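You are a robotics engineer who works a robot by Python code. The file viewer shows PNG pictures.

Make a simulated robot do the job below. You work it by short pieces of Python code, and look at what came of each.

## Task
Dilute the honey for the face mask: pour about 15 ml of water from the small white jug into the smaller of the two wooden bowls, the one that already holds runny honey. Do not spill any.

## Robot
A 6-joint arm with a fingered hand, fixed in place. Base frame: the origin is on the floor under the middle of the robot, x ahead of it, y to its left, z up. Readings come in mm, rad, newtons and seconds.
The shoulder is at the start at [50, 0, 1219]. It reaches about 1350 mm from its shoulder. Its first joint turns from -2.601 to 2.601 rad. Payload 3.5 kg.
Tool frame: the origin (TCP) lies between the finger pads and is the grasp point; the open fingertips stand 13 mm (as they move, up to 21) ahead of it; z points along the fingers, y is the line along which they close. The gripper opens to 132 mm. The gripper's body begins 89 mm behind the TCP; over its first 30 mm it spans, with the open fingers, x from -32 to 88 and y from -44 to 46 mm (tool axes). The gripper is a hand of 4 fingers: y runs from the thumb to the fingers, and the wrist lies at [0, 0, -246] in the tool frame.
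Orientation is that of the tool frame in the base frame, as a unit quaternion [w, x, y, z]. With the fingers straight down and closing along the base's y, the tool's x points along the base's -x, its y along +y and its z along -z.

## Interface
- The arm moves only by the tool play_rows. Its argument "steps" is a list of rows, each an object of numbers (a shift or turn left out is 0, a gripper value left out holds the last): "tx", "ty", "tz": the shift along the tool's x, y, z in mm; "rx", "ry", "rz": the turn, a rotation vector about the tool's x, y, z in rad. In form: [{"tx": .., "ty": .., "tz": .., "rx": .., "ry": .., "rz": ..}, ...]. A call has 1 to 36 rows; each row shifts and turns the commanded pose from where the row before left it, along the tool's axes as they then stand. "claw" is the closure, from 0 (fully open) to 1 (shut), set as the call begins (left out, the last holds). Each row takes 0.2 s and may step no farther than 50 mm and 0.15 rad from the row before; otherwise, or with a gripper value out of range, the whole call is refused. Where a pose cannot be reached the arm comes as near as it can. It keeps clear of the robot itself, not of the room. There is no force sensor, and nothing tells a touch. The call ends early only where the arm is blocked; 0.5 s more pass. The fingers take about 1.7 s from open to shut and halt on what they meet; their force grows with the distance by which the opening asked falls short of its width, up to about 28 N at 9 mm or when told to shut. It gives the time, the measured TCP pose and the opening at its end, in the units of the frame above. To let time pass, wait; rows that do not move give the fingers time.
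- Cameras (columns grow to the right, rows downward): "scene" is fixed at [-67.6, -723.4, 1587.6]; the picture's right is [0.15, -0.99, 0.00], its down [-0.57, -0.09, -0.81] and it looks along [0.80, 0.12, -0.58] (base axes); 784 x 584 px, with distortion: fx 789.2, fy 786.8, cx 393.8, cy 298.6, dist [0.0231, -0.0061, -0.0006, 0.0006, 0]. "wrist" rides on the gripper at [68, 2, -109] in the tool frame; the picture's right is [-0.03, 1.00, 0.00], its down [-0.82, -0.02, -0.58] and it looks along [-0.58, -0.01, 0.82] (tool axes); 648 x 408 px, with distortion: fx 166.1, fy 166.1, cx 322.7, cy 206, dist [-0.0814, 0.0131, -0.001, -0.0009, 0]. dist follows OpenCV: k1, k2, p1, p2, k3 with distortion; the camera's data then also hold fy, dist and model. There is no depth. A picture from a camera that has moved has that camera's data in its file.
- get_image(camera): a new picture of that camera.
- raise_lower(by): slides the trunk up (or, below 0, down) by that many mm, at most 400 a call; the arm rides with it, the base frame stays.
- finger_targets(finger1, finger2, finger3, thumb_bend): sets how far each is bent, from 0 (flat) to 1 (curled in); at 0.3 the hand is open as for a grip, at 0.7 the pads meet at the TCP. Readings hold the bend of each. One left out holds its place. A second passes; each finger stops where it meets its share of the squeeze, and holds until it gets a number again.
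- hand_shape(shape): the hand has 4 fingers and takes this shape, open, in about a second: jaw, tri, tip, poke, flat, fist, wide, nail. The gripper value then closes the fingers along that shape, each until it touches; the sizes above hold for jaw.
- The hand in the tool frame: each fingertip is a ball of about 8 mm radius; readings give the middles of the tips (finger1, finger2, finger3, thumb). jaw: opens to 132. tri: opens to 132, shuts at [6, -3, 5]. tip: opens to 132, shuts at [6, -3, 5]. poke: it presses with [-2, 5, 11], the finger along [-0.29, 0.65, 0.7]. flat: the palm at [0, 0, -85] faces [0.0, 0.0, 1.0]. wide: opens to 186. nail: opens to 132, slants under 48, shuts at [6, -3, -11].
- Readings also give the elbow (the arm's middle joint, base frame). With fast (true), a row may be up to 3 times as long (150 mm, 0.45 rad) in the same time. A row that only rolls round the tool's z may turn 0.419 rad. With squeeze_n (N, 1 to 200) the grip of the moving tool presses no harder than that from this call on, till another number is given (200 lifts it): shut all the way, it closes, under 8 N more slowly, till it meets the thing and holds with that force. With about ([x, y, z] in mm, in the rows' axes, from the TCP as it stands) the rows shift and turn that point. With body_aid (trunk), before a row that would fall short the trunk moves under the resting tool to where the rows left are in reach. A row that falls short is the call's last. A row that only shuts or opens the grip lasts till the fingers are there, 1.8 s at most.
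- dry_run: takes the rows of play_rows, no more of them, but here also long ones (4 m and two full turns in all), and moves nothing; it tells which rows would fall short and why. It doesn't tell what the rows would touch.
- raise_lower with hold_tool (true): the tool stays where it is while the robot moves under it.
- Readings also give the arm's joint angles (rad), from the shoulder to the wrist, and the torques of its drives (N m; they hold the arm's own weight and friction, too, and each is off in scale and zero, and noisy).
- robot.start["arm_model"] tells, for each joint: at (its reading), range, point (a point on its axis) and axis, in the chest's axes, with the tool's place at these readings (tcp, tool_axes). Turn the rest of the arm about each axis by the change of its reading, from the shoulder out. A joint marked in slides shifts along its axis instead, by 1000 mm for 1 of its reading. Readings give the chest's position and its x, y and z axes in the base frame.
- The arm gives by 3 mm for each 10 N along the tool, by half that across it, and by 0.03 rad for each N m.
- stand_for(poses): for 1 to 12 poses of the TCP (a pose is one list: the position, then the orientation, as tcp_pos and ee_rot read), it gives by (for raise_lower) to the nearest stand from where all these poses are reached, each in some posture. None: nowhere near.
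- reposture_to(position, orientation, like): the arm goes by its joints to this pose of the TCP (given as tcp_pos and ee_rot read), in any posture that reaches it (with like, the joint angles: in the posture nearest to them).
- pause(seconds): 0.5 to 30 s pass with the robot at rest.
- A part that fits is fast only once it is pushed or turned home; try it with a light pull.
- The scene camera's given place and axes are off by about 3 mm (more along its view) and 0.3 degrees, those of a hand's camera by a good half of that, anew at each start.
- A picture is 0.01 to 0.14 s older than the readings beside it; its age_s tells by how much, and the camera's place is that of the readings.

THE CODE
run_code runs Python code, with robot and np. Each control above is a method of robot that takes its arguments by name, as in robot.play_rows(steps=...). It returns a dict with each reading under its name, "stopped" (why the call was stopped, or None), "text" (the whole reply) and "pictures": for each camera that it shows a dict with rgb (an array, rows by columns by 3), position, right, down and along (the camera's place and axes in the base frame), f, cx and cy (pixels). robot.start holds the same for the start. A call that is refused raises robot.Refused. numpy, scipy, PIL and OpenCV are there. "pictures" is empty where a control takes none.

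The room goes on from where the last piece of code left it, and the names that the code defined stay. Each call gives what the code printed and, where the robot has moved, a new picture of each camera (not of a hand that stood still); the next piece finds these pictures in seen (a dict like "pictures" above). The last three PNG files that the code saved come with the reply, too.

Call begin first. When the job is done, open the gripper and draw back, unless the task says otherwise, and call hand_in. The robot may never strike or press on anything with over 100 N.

Request:
begin()

```text
The code runs in /workdir/runs/start0.
clock: 0.0
tcp_pos: [937.9, -220.3, 973.4]
ee_rot: [0.0, 0.0, 1.0, 0.0]
gripper_width: 132.1
shape: jaw
bend: [0.3, 0.3, 0.3, 0.3]
fingertips: [[17.9, 74.5, 4.6], [-17.8, 74.6, 5.6], [-17.9, -74.3, 4.8], [17.6, -74.8, 5.2]]
joint angles: [0.243, 0.0, 0.19, 0.244, 0.0, -1.571, -1.813]
joint torques: [0.09, 0.02, 0.19, 0.03, -0.02, -0.04, -0.02]
elbow: [839.6, -196.8, 1217.1]
trunk travel left (down, up): [-884.0, 86.0]
chest position: [-0.3, 0.6, 1218.6]
chest axes: [[1.0, 0.0, 0.0], [0.0, 1.0, 0.0], [0.0, 0.0, 1.0]]
at 0 s; pictures: scene, wrist
```

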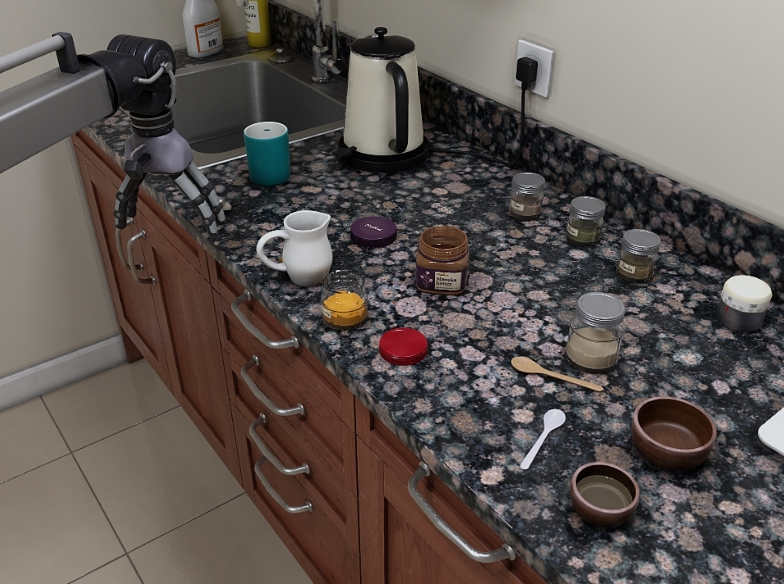

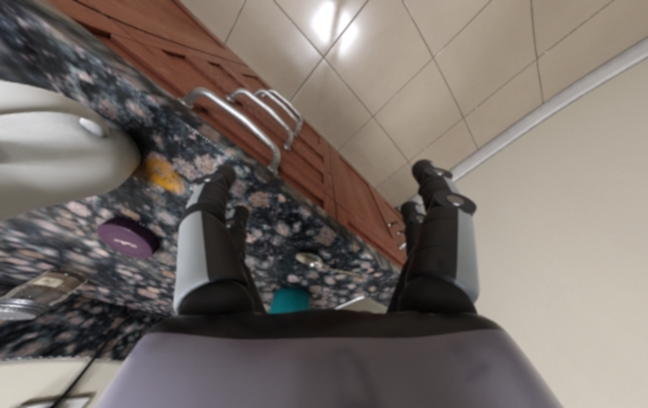

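```python
import json
s=robot.start
for k,v in s.items():
    if k!='pictures': print(k, v)
for c,p in s['pictures'].items():
    print(c,{k:v for k,v in p.items() if k!='rgb'})
from PIL import Image
im=Image.fromarray(s['pictures']['scene']['rgb'])
im.save('scene0.png')
im.crop((230,180,400,350)).resize((1020,1020),Image.LANCZOS).save('jug.png')
im.crop((540,370,740,550)).resize((1100,990),Image.LANCZOS).save('bowl.png')
```

```text
stopped None
text clock: 0.0
tcp_pos: [937.9, -220.3, 973.4]
ee_rot: [0.0, 0.0, 1.0, 0.0]
gripper_width: 132.1
shape: jaw
bend: [0.3, 0.3, 0.3, 0.3]
fingertips: [[17.9, 74.5, 4.6], [-17.8, 74.6, 5.6], [-17.9, -74.3, 4.8], [17.6, -74.8, 5.2]]
joint angles: [0.243, 0.0, 0.19, 0.244, 0.0, -1.571, -1.813]
joint torques: [0.09, 0.02, 0.19, 0.03, -0.02, -0.04, -0.02]
elbow: [839.6, -196.8, 1217.1]
trunk travel left (down, up): [-884.0, 86.0]
chest position: [-0.3, 0.6, 1218.6]
chest axes: [[1.0, 0.0, 0.0], [0.0, 1.0, 0.0], [0.0, 0.0, 1.0]]
clock 0.0
tcp_pos [937.9, -220.3, 973.4]
ee_rot [0.0, 0.0, 1.0, 0.0]
gripper_width 132.1
shape jaw
bend [0.3, 0.3, 0.3, 0.3]
fingertips [[17.9, 74.5, 4.6], [-17.8, 74.6, 5.6], [-17.9, -74.3, 4.8], [17.6, -74.8, 5.2]]
joint angles [0.243, 0.0, 0.19, 0.244, 0.0, -1.571, -1.813]
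joint torques [0.09, 0.02, 0.19, 0.03, -0.02, -0.04, -0.02]
elbow [839.6, -196.8, 1217.1]
trunk travel left (down, up) [-884.0, 86.0]
chest position [-0.3, 0.6, 1218.6]
chest axes [[1.0, 0.0, 0.0], [0.0, 1.0, 0.0], [0.0, 0.0, 1.0]]
arm_model {'at': [0.24312, 0.0, 0.19094, 0.24435, -0.00017, -1.5708, -1.81375], 'range': [[-2.56563, 2.56563], [0.0, 0.0], [0.0, 0.31416], [0.0, 0.31416], [-2.86234, 2.86234], [-2.00713, 2.00713], [-3.00197, 3.00197]], 'point': [[50.0, 0.0, -110.0], [50.0, 0.0, 0.0], [584.7, -132.6, 0.0], [841.3, -196.2, 0.0], [841.3, -196.2, 0.0], [938.4, -220.3, 0.0], [938.4, -220.3, -65.0]], 'axis': [[0.0, 0.0, -1.0], [0.0, 0.0, 0.0], [0.9706, -0.2407, 0.0], [0.9706, -0.2407, 0.0], [0.9706, -0.2407, 0.0], [-0.2407, -0.9706, 0.0001], [0.0, -0.0001, -1.0]], 'slides': [False, False, True, True, False, False, False], 'tcp': [938.4, -220.3, -246.4], 'tool_axes': [[-1.0, 0.0001, 0.0], [0.0, 1.0, -0.0001], [0.0, -0.0001, -1.0]]}
scene {'position': array([ -67.6, -723.4, 1587.6]), 'right': array([ 0.1479, -0.989 ,  0.    ]), 'down': array([-0.5747, -0.086 , -0.8138]), 'along': array([ 0.8049,  0.1204, -0.5811]), 'f': 789.2, 'cx': 393.8, 'cy': 298.6, 'fy': 786.8, 'dist': array([ 0.0231, -0.0061, -0.0006,  0.0006,  0.    ]), 'model': 'radial', 'age_s': 0.071}
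wrist {'position': array([ 871.5, -217.8, 1082.4]), 'right': array([ 2.550e-02,  9.997e-01, -5.000e-04]), 'down': array([ 0.816 , -0.0206,  0.5777]), 'along': array([ 0.5775, -0.0151, -0.8162]), 'f': 166.1, 'cx': 322.7, 'cy': 206.0, 'fy': 166.1, 'dist': array([-0.0814,  0.0131, -0.001 , -0.0009,  0.    ]), 'model': 'radial', 'age_s': 0.091}
at 0 s; pictures: scene0.png, jug.png, bowl.png
```

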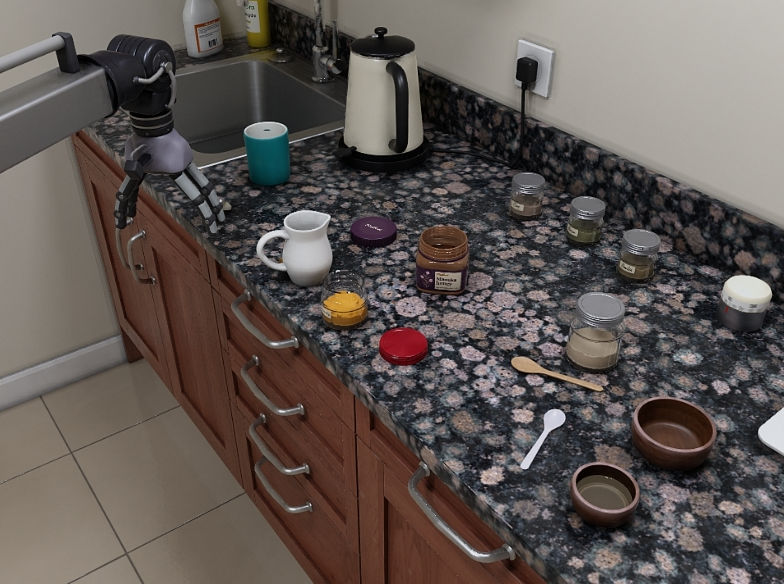

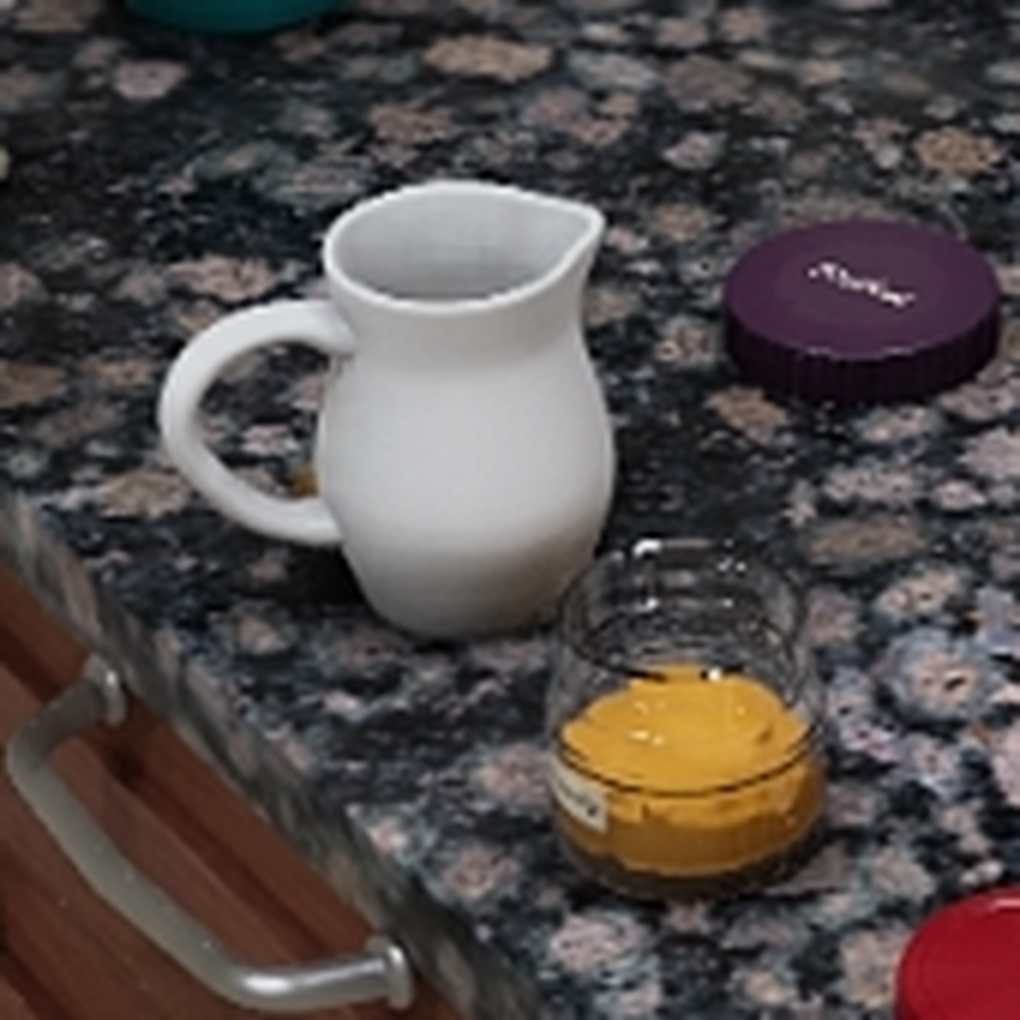

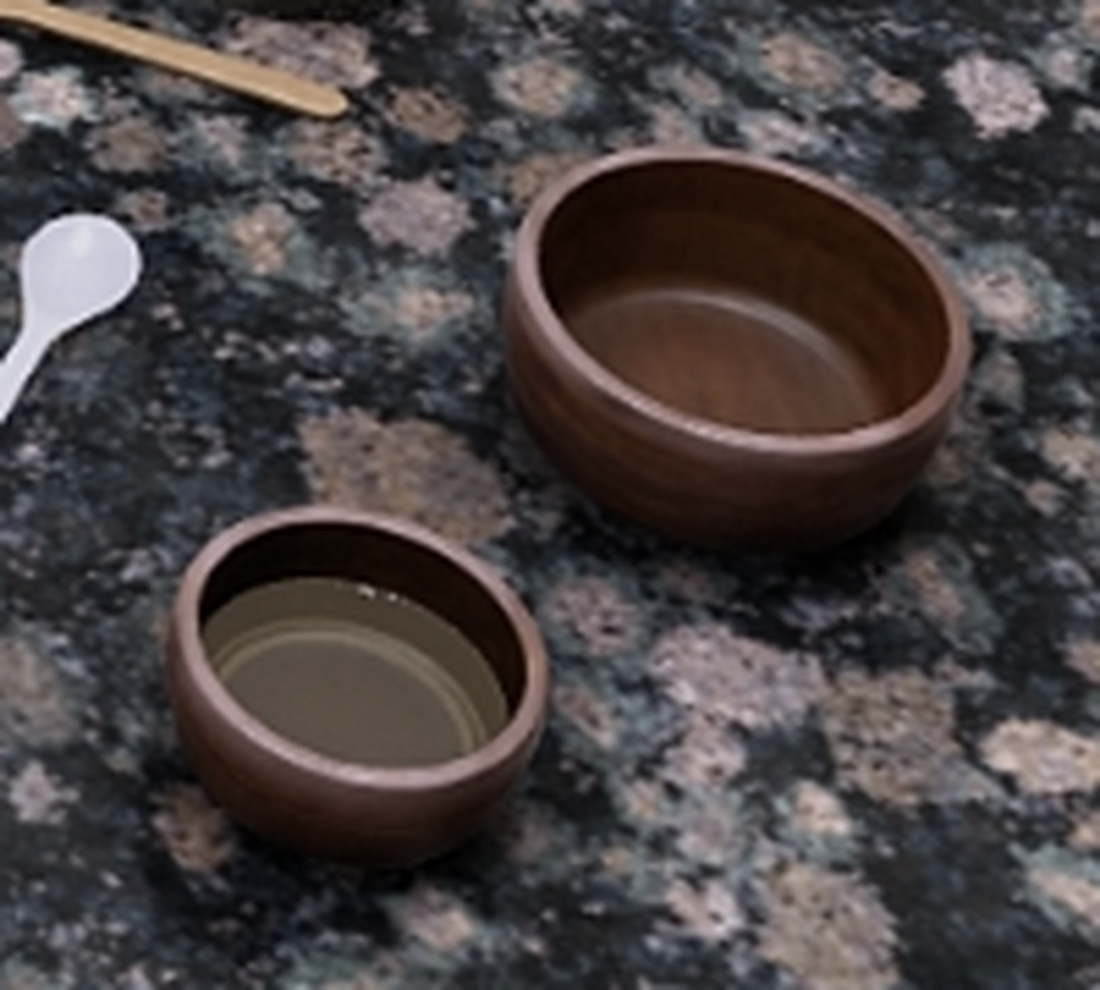

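```python
import cv2
from scipy.spatial.transform import Rotation as Rot
from scipy.optimize import least_squares
np.set_printoptions(precision=3,suppress=True,linewidth=150)
def K(p): return np.array([[p['f'],0,p['cx']],[0,p['fy'],p['cy']],[0,0,1.]])
def CR(p): return np.array([p['right'],p['down'],p['along']],float)
def ray(p,u,v):
    x=cv2.undistortPointsIter(np.array([[[u,v]]],float),K(p),np.array(p['dist'],float),None,None,(cv2.TERM_CRITERIA_COUNT|cv2.TERM_CRITERIA_EPS,200,1e-10))[0,0]
    d=CR(p).T@np.array([x[0],x[1],1.]); return d/np.linalg.norm(d)
def proj(p,P):
    P=np.atleast_2d(np.array(P,float)); q=(P-p['position'])@CR(p).T
    uv,_=cv2.projectPoints(q,np.zeros(3),np.zeros(3),K(p),np.array(p['dist'],float)); return uv[:,0]
def onz(p,u,v,z):
    d=ray(p,u,v); return p['position']+d*(z-p['position'][2])/d[2]
def tri(obs):
    A=np.zeros((3,3));b=np.zeros(3)
    for p,u,v in obs:
        d=ray(p,u,v);M=np.eye(3)-np.outer(d,d);A+=M;b+=M@p['position']
    X=np.linalg.solve(A,b)
    return X,[proj(p,X)[0]-[u,v] for p,u,v in obs]
S0=s['pictures']['scene'];W0=s['pictures']['wrist']
print(tri([(S0,373.5,226.5),(W0,124,243)]))
for z in (850,880,900,920):
    print(z,[onz(S0,u,v,z) for u,v in [(309,275),(604,505),(345,315),(215,255),(530,555)]])
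Image.fromarray(W0['rgb']).resize((1620,1020),Image.LANCZOS).save('w.png')
```

```text
(array([1040.684, -523.913,  930.321]), [array([ 0.005, -0.175]), array([ 0.062, -0.146])])
850 [array([1000.627, -419.677,  850.   ]), array([ 576.939, -876.327,  850.   ]), array([ 899.037, -501.695,  850.   ]), array([1037.564, -243.168,  850.   ]), array([ 493.737, -791.152,  850.   ])]
880 [array([ 957.18, -432.03,  880.  ]), array([ 550.724, -870.107,  880.   ]), array([ 859.721, -510.712,  880.   ]), array([ 992.614, -262.7  ,  880.   ]), array([ 470.906, -788.396,  880.   ])]
900 [array([ 928.215, -440.266,  900.   ]), array([ 533.247, -865.96 ,  900.   ]), array([ 833.511, -516.723,  900.   ]), array([ 962.648, -275.721,  900.   ]), array([ 455.685, -786.559,  900.   ])]
920 [array([ 899.25 , -448.501,  920.   ]), array([ 515.771, -861.814,  920.   ]), array([ 807.301, -522.735,  920.   ]), array([ 932.681, -288.743,  920.   ]), array([ 440.465, -784.722,  920.   ])]
at 0 s; pictures: w.png
```

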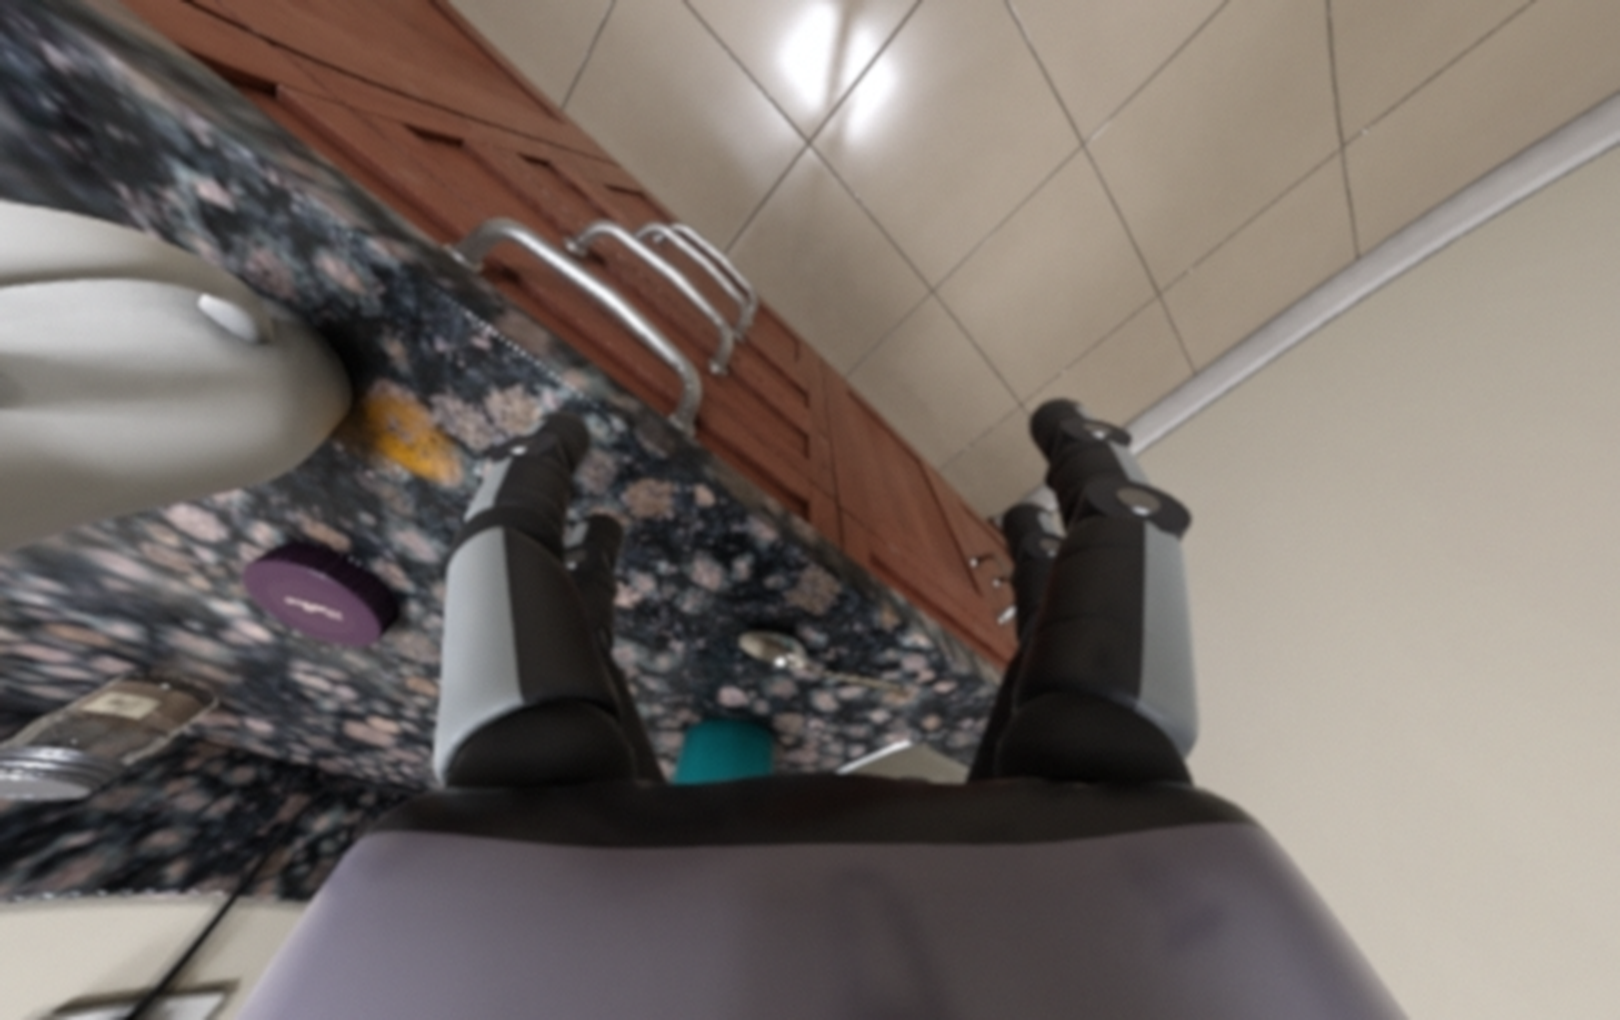

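```python
def topview(p,z,x0,x1,y0,y1,res=1.0):
    xs=np.arange(x1,x0,-res);ys=np.arange(y1,y0,-res)
    X,Y=np.meshgrid(xs,ys,indexing='ij')
    P=np.stack([X.ravel(),Y.ravel(),np.full(X.size,z)],1)
    uv=projf(p,P).astype(np.float32)
    return cv2.remap(p['rgb'],uv[:,0].reshape(X.shape),uv[:,1].reshape(X.shape),cv2.INTER_CUBIC)
def projf(p,P):
    P=np.atleast_2d(np.array(P,float)); q=(P-p['position'])@CR(p).T
    zz=np.maximum(q[:,2],1e-3);x=q[:,0]/zz;y=q[:,1]/zz;r2=x*x+y*y
    k1,k2,p1,p2,k3=p['dist'];g=1+k1*r2+k2*r2*r2+k3*r2**3
    xd=x*g+2*p1*x*y+p2*(r2+2*x*x);yd=y*g+p1*(r2+2*y*y)+2*p2*x*y
    return np.clip(np.stack([p['f']*xd+p['cx'],p['fy']*yd+p['cy']],1),-1e4,1e4)
for z in range(900,930,2):
    a=cv2.cvtColor(topview(S0,z,1040,1130,-470,-390),cv2.COLOR_RGB2GRAY).astype(np.float32)
    b=cv2.cvtColor(topview(W0,z,1020,1150,-490,-370),cv2.COLOR_RGB2GRAY).astype(np.float32)
    r=cv2.matchTemplate(b,a,cv2.TM_CCOEFF_NORMED);i=np.unravel_index(r.argmax(),r.shape)
    print(z,r[20,20],r.max(),np.array(i)-20)
T=topview(S0,915,350,1450,-1250,-100)
T=T.copy()
for x in range(400,1450,100):
    cv2.line(T,(0,1450-x),(1150,1450-x),(0,255,0),1);cv2.putText(T,str(x),(2,1450-x-2),0,0.5,(255,255,0),1)
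for y in range(-1200,-100,100):
    cv2.line(T,(-100-y,0),(-100-y,1100),(0,255,0),1);cv2.putText(T,str(y),(-100-y+2,12),0,0.5,(255,255,0),1)
Image.fromarray(T).save('top.png')
```

```text
900 -0.67229366 -0.10557457 [20 20]
902 -0.60332584 -0.05265932 [20 20]
904 -0.51390654 0.0056633404 [20 20]
906 -0.42438632 0.0555681 [20 20]
908 -0.3388864 0.08861736 [20 20]
910 -0.2750654 0.104585715 [17 20]
912 -0.22564657 0.12857541 [13 20]
914 -0.18705219 0.13528793 [11 20]
916 -0.15304247 0.14940275 [17 20]
918 -0.11716972 0.1799274 [15 20]
920 -0.07495752 0.20352796 [12 20]
922 -0.031284306 0.21575624 [ 8 20]
924 0.012272916 0.23299956 [-2 20]
926 0.03176781 0.21780615 [-7 20]
928 0.03945653 0.1933714 [-11  20]
at 0 s; pictures: top.png
```

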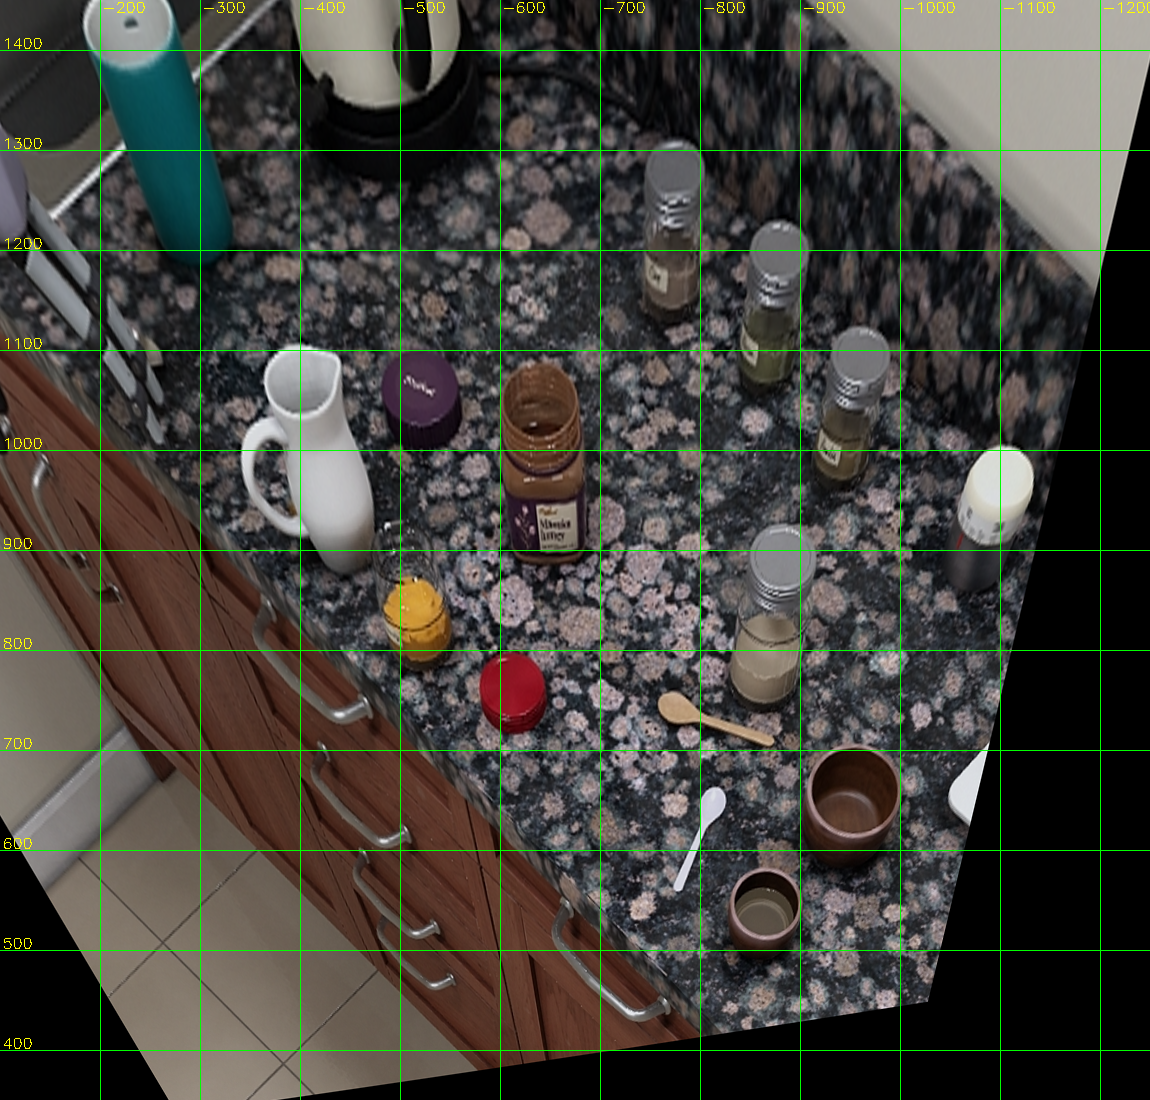

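```python
for z in range(904,926,2):
    a=cv2.cvtColor(topview(S0,z,1110,1190,-480,-370),cv2.COLOR_RGB2GRAY).astype(np.float32)
    b=cv2.cvtColor(topview(W0,z,1090,1210,-500,-350),cv2.COLOR_RGB2GRAY).astype(np.float32)
    r=cv2.matchTemplate(b,a,cv2.TM_CCOEFF_NORMED);i=np.unravel_index(r.argmax(),r.shape)
    print(z,r[20,20],r.max(),np.array(i)-20)
def q2R(q): return Rot.from_quat([q[1],q[2],q[3],q[0]]).as_matrix()
def R2q(R):
    q=Rot.from_matrix(R).as_quat(); return [float(q[3]),float(q[0]),float(q[1]),float(q[2])]
def mkrows(P0,R0,poses):
    rows=[]
    for P,R in poses:
        t=R0.T@(P-P0);r=Rot.from_matrix(R0.T@R).as_rotvec()
        rows.append(dict(tx=float(t[0]),ty=float(t[1]),tz=float(t[2]),rx=float(r[0]),ry=float(r[1]),rz=float(r[2])))
        P0,R0=P,R
    return rows
def interp(P0,R0,P1,R1,dl=30,da=0.1,smooth=False,n=None):
    rv=Rot.from_matrix(R0.T@R1).as_rotvec()
    if n is None: n=max(1,int(np.ceil(max(np.linalg.norm(P1-P0)/dl,np.linalg.norm(rv)/da)*(1.57 if smooth else 1))))
    ts=np.arange(1,n+1)/n
    if smooth: ts=(1-np.cos(np.pi*ts))/2
    return [(P0+(P1-P0)*t,R0@Rot.from_rotvec(rv*t).as_matrix()) for t in ts]
CP=np.array(s['tcp_pos']);CRm=q2R(s['ee_rot'])
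for d in ([0,0,40],[0,0,80],[0,0,150],[0,0,-100]):
    r=robot.dry_run(steps=mkrows(CP,CRm,interp(CP,CRm,CP+d,CRm,dl=20)))
    print(d,r['text'])
```

```text
904 -0.21199852 -0.046812966 [-20 -20]
906 -0.21567984 -0.12812836 [-20 -20]
908 -0.23310308 -0.19188076 [-20 -13]
910 -0.2697965 -0.21127236 [-20 -16]
912 -0.3014008 -0.2041768 [-20 -20]
914 -0.32282034 -0.19523641 [-20 -20]
916 -0.33353502 -0.1932196 [-20 -20]
918 -0.314635 -0.15165603 [12 20]
920 -0.27069044 -0.08383733 [10 20]
922 -0.21024887 -0.03830865 [ 6 20]
924 -0.1561796 -0.011456814 [ 3 20]
[0, 0, 40] would fall short: row 1, 2 (row 1: the arm can't take that pose from this posture; short by 20.0 mm and 0.0 rad; no clear posture reaches the last pose from here; with body_aid the robot looks for a place from which the rows are in reach)
fingertips at the last pose, as now bent (base frame): [[920.0, -146.0, 1008.0], [956.0, -146.0, 1008.0], [956.0, -294.0, 1008.0], [920.0, -294.0, 1008.0]]
[0, 0, 80] would fall short: row 1, 2, 3, 4, 5 (row 1: the arm can't take that pose from this posture; short by 16.0 mm and 0.0 rad; no clear posture reaches the last pose from here; with body_aid the robot looks for a place from which the rows are in reach)
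fingertips at the last pose, as now bent (base frame): [[920.0, -146.0, 1048.0], [956.0, -146.0, 1048.0], [956.0, -294.0, 1048.0], [920.0, -294.0, 1048.0]]
[0, 0, 150] would fall short: row 1, 2, 3, 4, 5, 6, 7, 8 (row 1: the arm can't take that pose from this posture; short by 19.0 mm and 0.0 rad; no clear posture reaches the last pose from here; with body_aid the robot looks for a place from which the rows are in reach)
fingertips at the last pose, as now bent (base frame): [[920.0, -146.0, 1118.0], [956.0, -146.0, 1118.0], [956.0, -294.0, 1118.0], [920.0, -294.0, 1118.0]]
[0, 0, -100] would fall short: row 1, 2, 3, 4, 5 (row 1: the arm can't take that pose from this posture; short by 20.0 mm and 0.0 rad; the last pose is in reach with the trunk moved by -100.0 mm; with body_aid the robot looks for a place from which the rows are in reach)
fingertips at the last pose, as now bent (base frame): [[920.0, -146.0, 868.0], [956.0, -146.0, 868.0], [956.0, -294.0, 868.0], [920.0, -294.0, 868.0]]
at 0 s; pictures: scene, wrist
```

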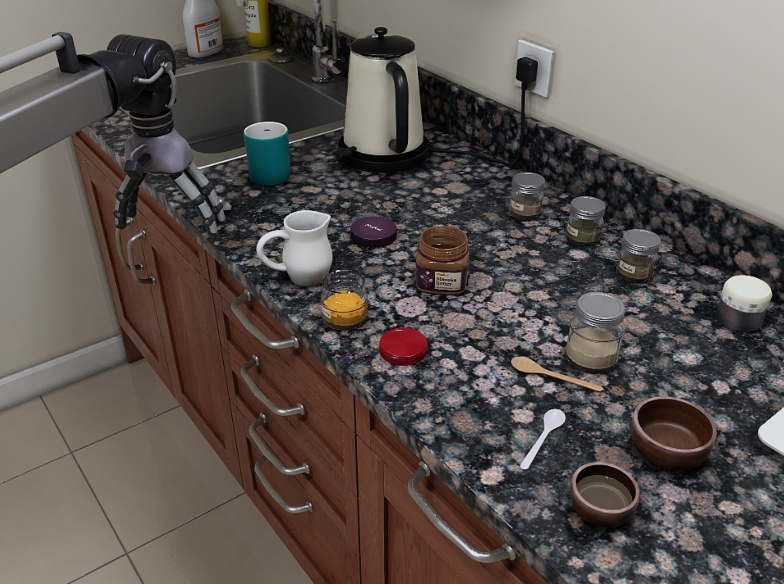

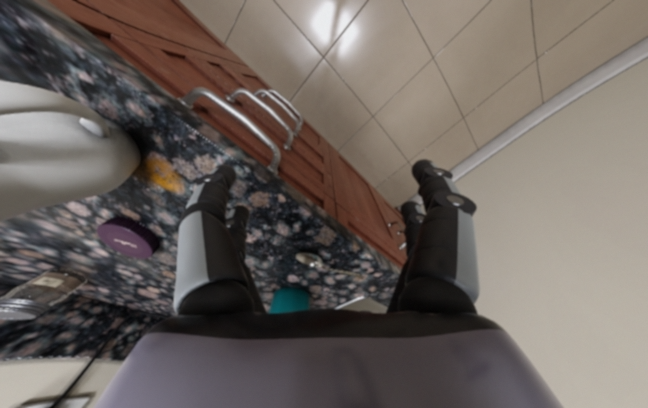

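```python
def Rx(a): return Rot.from_rotvec([a,0,0]).as_matrix()
def Ry(a): return Rot.from_rotvec([0,a,0]).as_matrix()
def Rz(a): return Rot.from_rotvec([0,0,a]).as_matrix()
D=np.pi/180
def HP(h,p):
    # tool z has heading h, pitched down by p; tool x up/forward
    h*=D;p*=D
    z=np.array([np.cos(p)*np.cos(h),np.cos(p)*np.sin(h),-np.sin(p)])
    x=np.array([np.sin(p)*np.cos(h),np.sin(p)*np.sin(h),np.cos(p)])
    return np.stack([x,np.cross(z,x),z],1)
L=246.0
B0=np.array([[0,0,1],[1,0,0],[0,1,0]],float)
def ik(P,R):
    W=P-L*R[:,2];a=np.arctan2(W[1],W[0]-50);r=np.hypot(W[0]-50,W[1])
    Ra=Rz(-a)@R;z=Ra[:,2]
    q6=-np.arccos(np.clip(z[0],-1,1));q5=np.arctan2(z[1],-z[2])
    M=(Rx(q5)@Ry(-q6)@B0).T@Ra;q7=np.arctan2(M[1,0],M[0,0])
    return dict(q1=round(-a,3),r=round(r,1),q5=round(q5,3),q6=round(q6,3),q7=round(q7,3),wz=round(W[2],1))
print(ik(CP,CRm))
last=s
def rep(r):
    global last
    last=r
    P=np.array(r['tcp_pos']);R=q2R(r['ee_rot'])
    print('t',r['clock'],'stop',r['stopped'],'tcp',P,'err',P-CP,'rot err',Rot.from_matrix(CRm.T@R).as_rotvec(),'w',r['gripper_width'],'q',r['joint angles'],'chest',r['chest position'][2])
def play(poses,**kw):
    global CP,CRm
    r=None
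    for i in range(0,len(poses),36):
        ps=poses[i:i+36]
        r=robot.play_rows(steps=mkrows(CP,CRm,ps),**kw)
        CP,CRm=ps[-1][0].copy(),ps[-1][1].copy()
        if r['stopped']:
            print(r['text']);rep(r);raise RuntimeError('stopped')
    rep(r);return r
def lift(dz):
    global CP
    r=robot.raise_lower(by=float(dz));CP=CP+[0,0,dz];rep(r);return r
def wrist(): return CP-L*CRm[:,2]
def wpath(W1,R1,dl=30,da=0.1,smooth=True,n=None):
    W0=wrist();W1=np.array([W1[0],W1[1],W0[2]])
    return [(W+L*R[:,2],R) for W,R in interp(W0,CRm,W1,R1,dl,da,smooth,n)]
def tpath(xy,R1,**kw):
    return wpath(np.array(xy[:2])-L*R1[:2,2],R1,**kw)
r=lift(80);print(r['text'])
ps=[(CP.copy(),CRm@Rz(t)) for t in np.linspace(0,240*D,22)[1:]]
print(robot.dry_run(steps=mkrows(CP,CRm,ps))['text'])
r=play(ps);print(r['text']);print(ik(CP,CRm))
```

```text
{'q1': np.float64(0.243), 'r': np.float64(914.8), 'q5': np.float64(0.0), 'q6': np.float64(-1.571), 'q7': np.float64(-1.814), 'wz': np.float64(1219.4)}
t 1.5 stop None tcp [ 938.  -219.7 1052.7] err [ 0.1  0.6 -0.7] rot err [0. 0. 0.] w 132.1 q [0.243, 0.0, 0.19, 0.244, 0.0, -1.571, -1.813] chest 1299.1
clock: 1.5
tcp_pos: [938.0, -219.7, 1052.7]
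ee_rot: [0.0, 0.0, 1.0, 0.0]
gripper_width: 132.1
shape: jaw
bend: [0.3, 0.3, 0.3, 0.3]
fingertips: [[17.9, 74.5, 4.6], [-17.8, 74.6, 5.6], [-17.9, -74.3, 4.8], [17.6, -74.8, 5.2]]
joint angles: [0.243, 0.0, 0.19, 0.244, 0.0, -1.571, -1.813]
joint torques: [0.04, 0.01, 0.13, -0.08, -0.02, -0.04, -0.01]
elbow: [839.9, -196.5, 1302.2]
trunk travel left (down, up): [-964.0, 6.0]
chest position: [-0.7, 0.4, 1299.1]
chest axes: [[1.0, 0.0, -0.0001], [0.0, 1.0, 0.0], [0.0001, 0.0, 1.0]]
every row is in reach
fingertips at the last pose, as now bent (base frame): [[883.0, -273.0, 1048.0], [865.0, -242.0, 1048.0], [993.0, -168.0, 1048.0], [1011.0, -199.0, 1048.0]]
t 6.1 stop None tcp [ 937.6 -221.1 1053.2] err [-0.3 -0.8 -0.2] rot err [-0.002 -0.003  0.   ] w 132.1 q [0.243, 0.0, 0.195, 0.239, 0.002, -1.574, 2.374] chest 1299.1
clock: 6.1
tcp_pos: [937.6, -221.1, 1053.2]
ee_rot: [0.0, 0.866, -0.5, -0.002]
gripper_width: 132.1
shape: jaw
bend: [0.3, 0.3, 0.3, 0.3]
fingertips: [[17.9, 74.5, 4.6], [-17.8, 74.6, 5.6], [-17.9, -74.3, 4.8], [17.6, -74.8, 5.2]]
joint angles: [0.243, 0.0, 0.195, 0.239, 0.002, -1.574, 2.374]
joint torques: [0.22, 0.02, 0.3, -0.2, 0.01, 0.01, -0.02]
elbow: [839.9, -196.5, 1302.2]
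joints allow a turn about the tool's z of: [0.524, -5.236]
trunk travel left (down, up): [-964.0, 6.0]
chest position: [-0.8, 0.4, 1299.1]
chest axes: [[1.0, 0.0, 0.0], [0.0, 1.0, 0.0], [0.0, 0.0, 1.0]]
{'q1': np.float64(0.243), 'r': np.float64(914.8), 'q5': np.float64(0.0), 'q6': np.float64(-1.571), 'q7': np.float64(2.375), 'wz': np.float64(1299.4)}
at 6 s; pictures: scene, wrist
```

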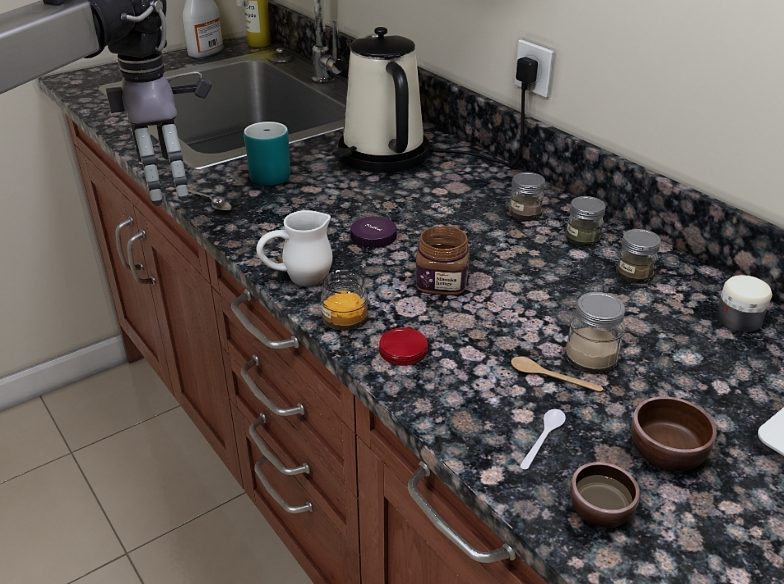

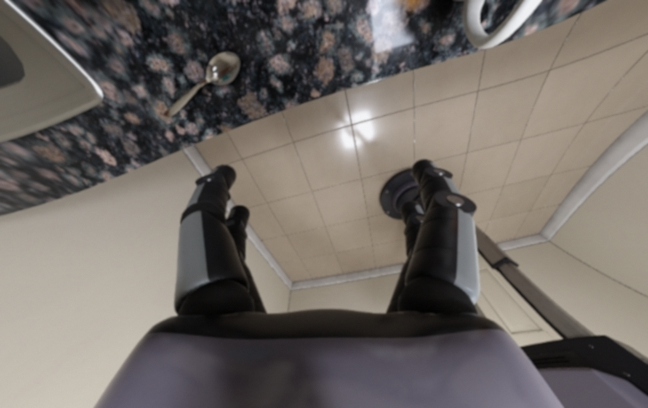

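```python
R1=HP(-68,60)
ps=tpath((905,-447),R1);print(ik(*ps[-1]),len(ps))
print(robot.dry_run(steps=mkrows(CP,CRm,ps))['text'])
r=play(ps)
def snap(cam): return robot.get_image(camera=cam)['pictures'][cam]
def crop(p,box,k,name=None,gamma=1.0):
    a=p['rgb']
    if gamma!=1: a=(255*(a/255.)**gamma).astype(np.uint8)
    im=Image.fromarray(a).crop(box).resize((int((box[2]-box[0])*k),int((box[3]-box[1])*k)),Image.BICUBIC)
    if name: im.save(name)
    return im
W1=snap('wrist');crop(W1,(220,100,420,300),5,'w.png')
```

```text
{'q1': np.float64(0.39), 'r': np.float64(874.8), 'q5': np.float64(-0.391), 'q6': np.float64(-1.214), 'q7': np.float64(2.439), 'wz': np.float64(1299.4)} 9
every row is in reach
fingertips at the last pose, as now bent (base frame): [[843.0, -491.0, 1090.0], [832.0, -462.0, 1072.0], [969.0, -407.0, 1072.0], [981.0, -436.0, 1090.0]]
t 8.3 stop None tcp [ 904.8 -446.3 1085.2] err [-0.2    0.7   -1.158] rot err [ 0.001 -0.003  0.004] w 132.1 q [0.389, 0.0, 0.176, 0.218, -0.389, -1.215, 2.442] chest 1299.1
at 8 s; pictures: scene, wrist, w.png
```

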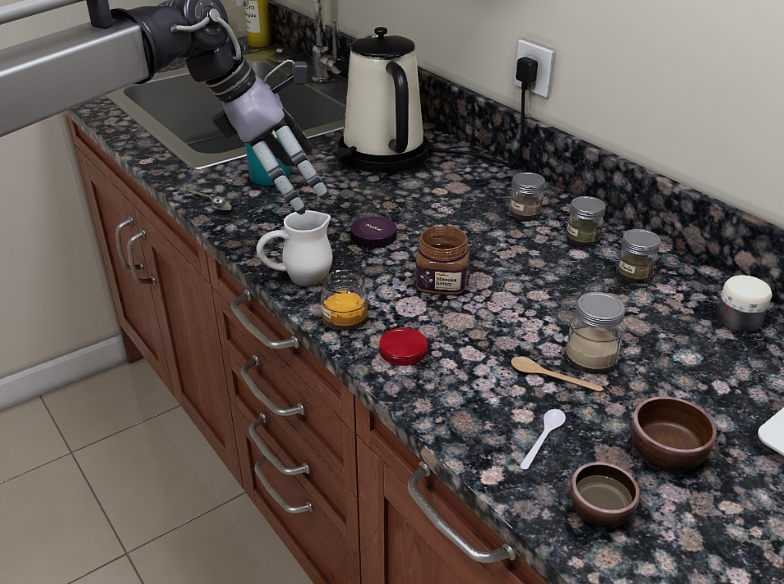

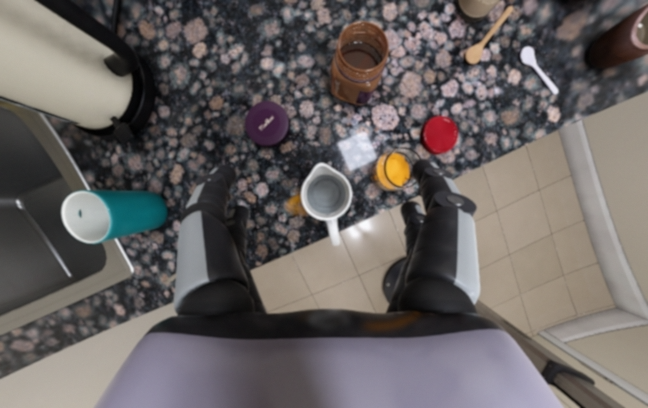

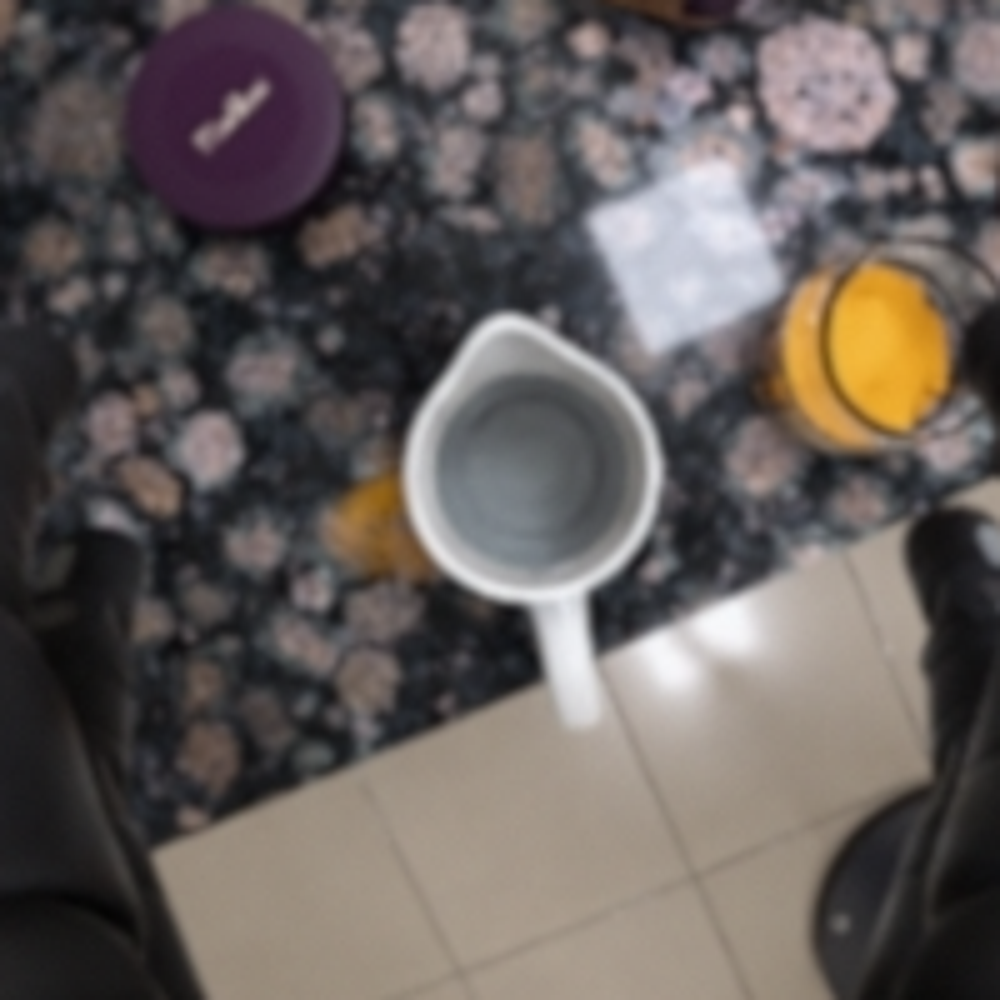

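```python
S1=snap('scene')
def match(pa,pb,z,x0,x1,y0,y1):
    a=cv2.cvtColor(topview(pa,z,x0,x1,y0,y1),cv2.COLOR_RGB2GRAY).astype(np.float32)
    b=cv2.cvtColor(topview(pb,z,x0-15,x1+15,y0-15,y1+15),cv2.COLOR_RGB2GRAY).astype(np.float32)
    r=cv2.matchTemplate(b,a,cv2.TM_CCOEFF_NORMED);i=np.unravel_index(r.argmax(),r.shape)
    return round(float(r[15,15]),2),round(float(r.max()),2),np.array(i)-15
for z in range(906,922,2):
    print(z,match(S0,W1,z,1110,1190,-480,-370),match(S0,W1,z,790,870,-720,-630),match(S0,W1,z,1120,1220,-680,-580))
r=play(tpath((905,-447),HP(-58,60)))
r=lift(-40)
W2=snap('wrist');crop(W2,(250,120,400,270),6,'w2.png')
h=np.array([np.cos(-58*D),np.sin(-58*D)])
r=play(tpath(np.array([905,-447])-60*h,HP(-58,60)))
W3=snap('wrist');crop(W3,(250,70,400,220),6,'w3.png')
```

```text
906 (0.31, 0.41, array([4, 1])) (0.2, 0.91, array([10,  8])) (0.68, 0.93, array([1, 5]))
908 (0.51, 0.54, array([2, 0])) (0.33, 0.92, array([6, 6])) (0.79, 0.93, array([-1,  3]))
910 (0.71, 0.71, array([ 0, -1])) (0.55, 0.92, array([3, 5])) (0.8, 0.94, array([-3,  2]))
912 (0.77, 0.82, array([-2, -1])) (0.77, 0.93, array([0, 3])) (0.68, 0.95, array([-5,  1]))
914 (0.69, 0.85, array([-4, -2])) (0.68, 0.93, array([-3,  1])) (0.52, 0.95, array([-7, -1]))
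916 (0.54, 0.86, array([-6, -3])) (0.38, 0.93, array([-6,  0])) (0.37, 0.95, array([-9, -2]))
918 (0.36, 0.87, array([-8, -4])) (0.14, 0.93, array([-10,  -2])) (0.23, 0.96, array([-11,  -4]))
920 (0.2, 0.87, array([-10,  -4])) (0.06, 0.93, array([-13,  -4])) (0.13, 0.96, array([-12,  -5]))
t 9.3 stop None tcp [ 906.6 -447.6 1085.8] err [ 1.6   -0.6   -0.558] rot err [-0.002 -0.     0.003] w 132.1 q [0.408, 0.0, 0.171, 0.211, -0.318, -1.15, 2.244] chest 1299.1
t 10.4 stop None tcp [ 904.7 -446.1 1046.3] err [-0.3    0.9   -0.058] rot err [-0.003 -0.002  0.003] w 132.1 q [0.408, 0.0, 0.171, 0.211, -0.316, -1.15, 2.244] chest 1260.0
t 11.6 stop None tcp [ 874.4 -395.3 1046.4] err [1.195 0.817 0.042] rot err [-0.002 -0.     0.003] w 132.1 q [0.365, 0.0, 0.145, 0.187, -0.337, -1.161, 2.292] chest 1258.3
at 12 s; pictures: scene, wrist, w2.png, w3.png
```

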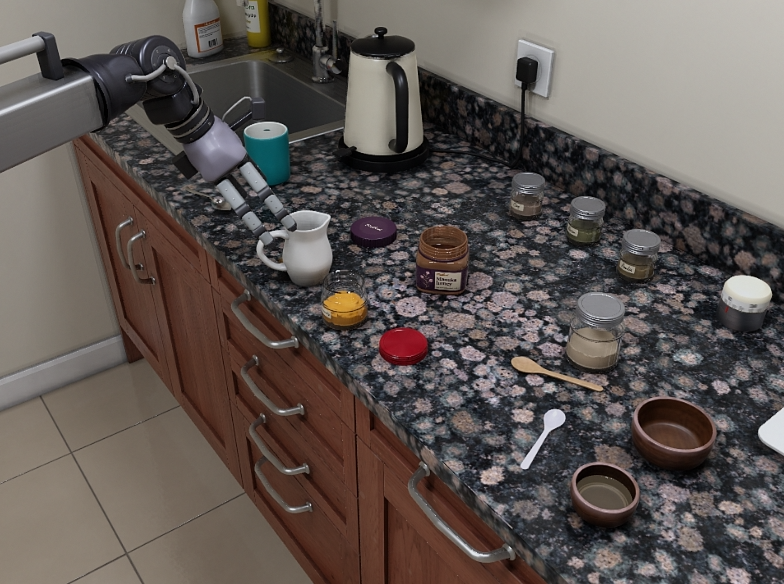

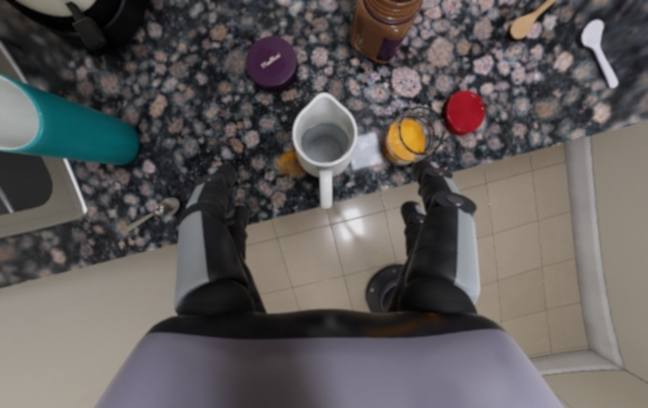

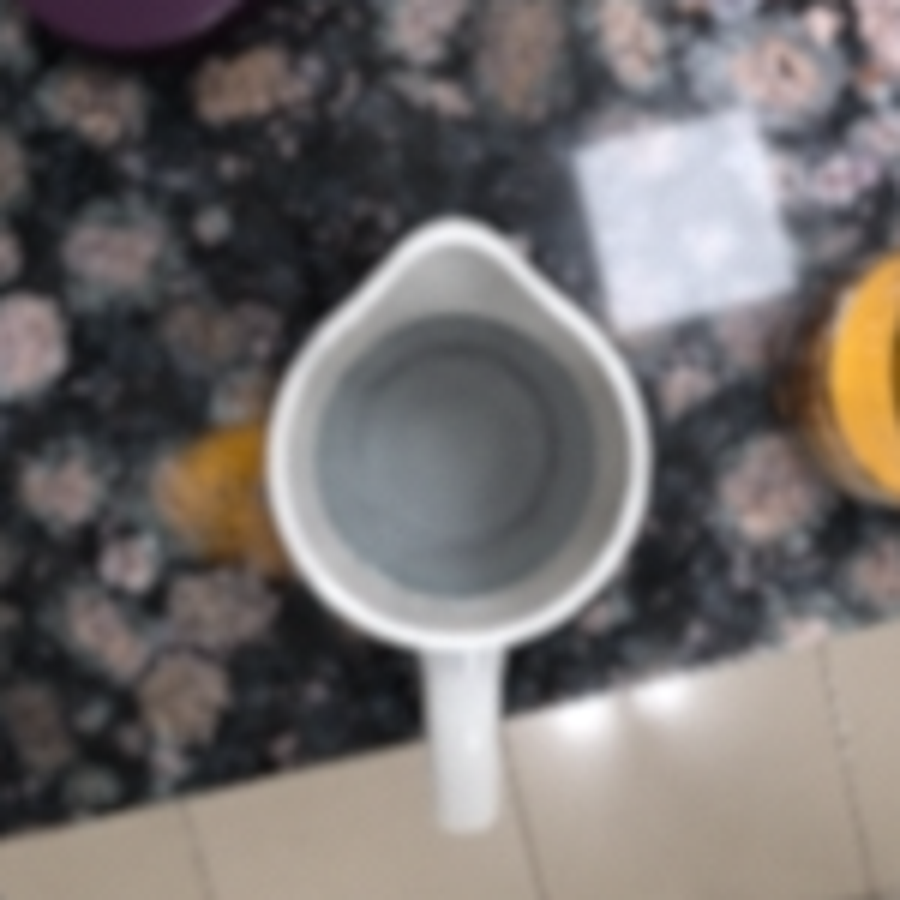

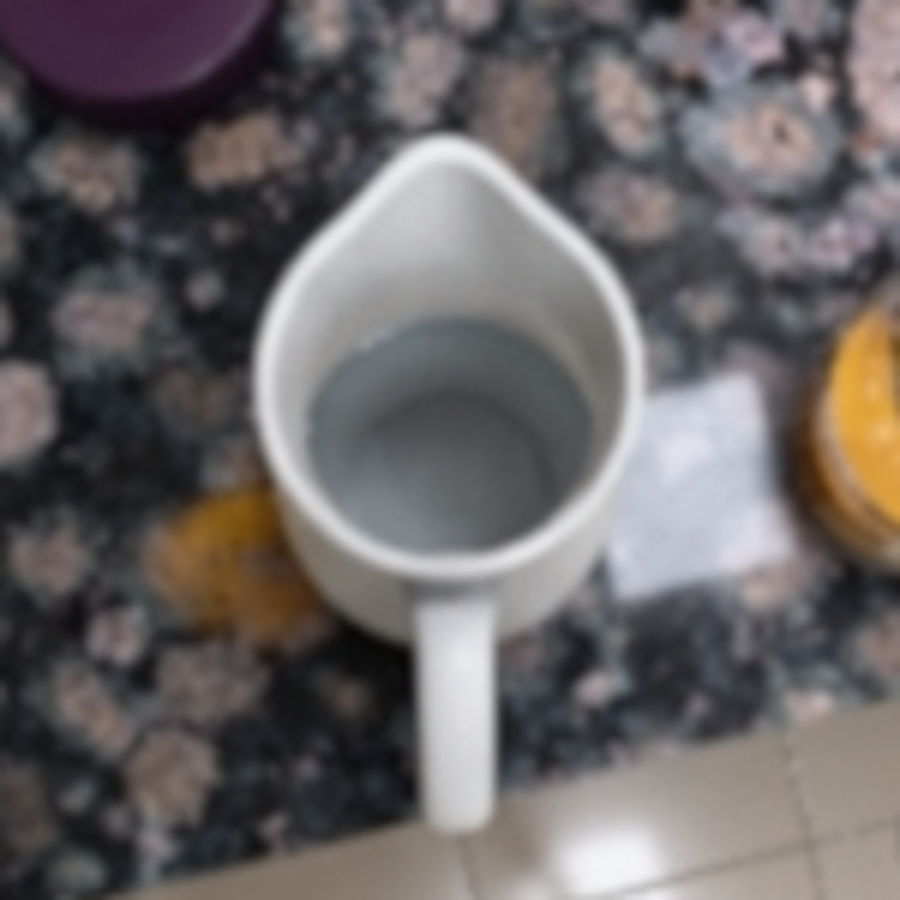

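```python
r=lift(20)
n=np.array([-h[1],h[0]])
VJ=[W1,W2,W3]
for off in (-100*h,70*n,60*h,-70*n):
    r=play(tpath(np.array([905,-447])+off,HP(-58,60)))
    VJ.append(snap('wrist'))
ims=[]
for p in VJ[3:]:
    c=projf(p,[905,-447,985])[0].astype(int)
    ims.append(np.array(crop(p,(c[0]-55,c[1]-55,c[0]+55,c[1]+55),5)))
Image.fromarray(np.vstack([np.hstack(ims[:2]),np.hstack(ims[2:])])).save('w2.png')
r=lift(20)
ps=tpath((520,-863),HP(-75,60));print(ik(*ps[-1]))
r=play(ps)
VB=[snap('wrist')]
crop(VB[0],(250,120,400,270),6,'w3.png')
```

```text
t 12.5 stop None tcp [ 873.3 -394.7 1066.5] err [0.095 1.417 0.142] rot err [-0.001 -0.003  0.004] w 132.1 q [0.365, 0.0, 0.147, 0.187, -0.333, -1.164, 2.29] chest 1281.3
t 13.6 stop None tcp [ 853.2 -361.8 1064.6] err [ 1.192  0.395 -1.758] rot err [-0.001 -0.003  0.004] w 132.1 q [0.335, 0.0, 0.131, 0.171, -0.347, -1.173, 2.321] chest 1278.1
t 15.4 stop None tcp [ 964.8 -408.9 1066.4] err [0.437 1.006 0.042] rot err [-0.004 -0.004  0.003] w 132.1 q [0.344, 0.0, 0.192, 0.23, -0.342, -1.173, 2.311] chest 1279.9
t 16.9 stop None tcp [ 939.3 -497.4 1065.9] err [ 2.505  0.483 -0.458] rot err [-0.004 -0.004  0.003] w 132.1 q [0.445, 0.0, 0.197, 0.236, -0.298, -1.14, 2.206] chest 1279.9
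t 18.4 stop None tcp [ 846.2 -481.6 1067. ] err [0.563 2.494 0.642] rot err [-0.    -0.001  0.002] w 132.1 q [0.478, 0.0, 0.154, 0.19, -0.286, -1.129, 2.173] chest 1279.8
t 19.3 stop None tcp [ 846.6 -482.2 1086.2] err [ 0.963  1.894 -0.158] rot err [-0.001 -0.003  0.001] w 132.1 q [0.478, 0.0, 0.154, 0.19, -0.286, -1.129, 2.173] chest 1299.8
{'q1': np.float64(1.039), 'r': np.float64(863.6), 'q5': np.float64(-0.153), 'q6': np.float64(-1.068), 'q7': np.float64(1.88), 'wz': np.float64(1299.4)}
t 24.5 stop None tcp [ 519.8 -860.  1086. ] err [-0.2    3.    -0.358] rot err [0.001 0.006 0.002] w 132.1 q [1.038, 0.0, 0.173, 0.206, -0.154, -1.061, 1.883] chest 1298.7
at 25 s; pictures: scene, wrist, w2.png, w3.png
```

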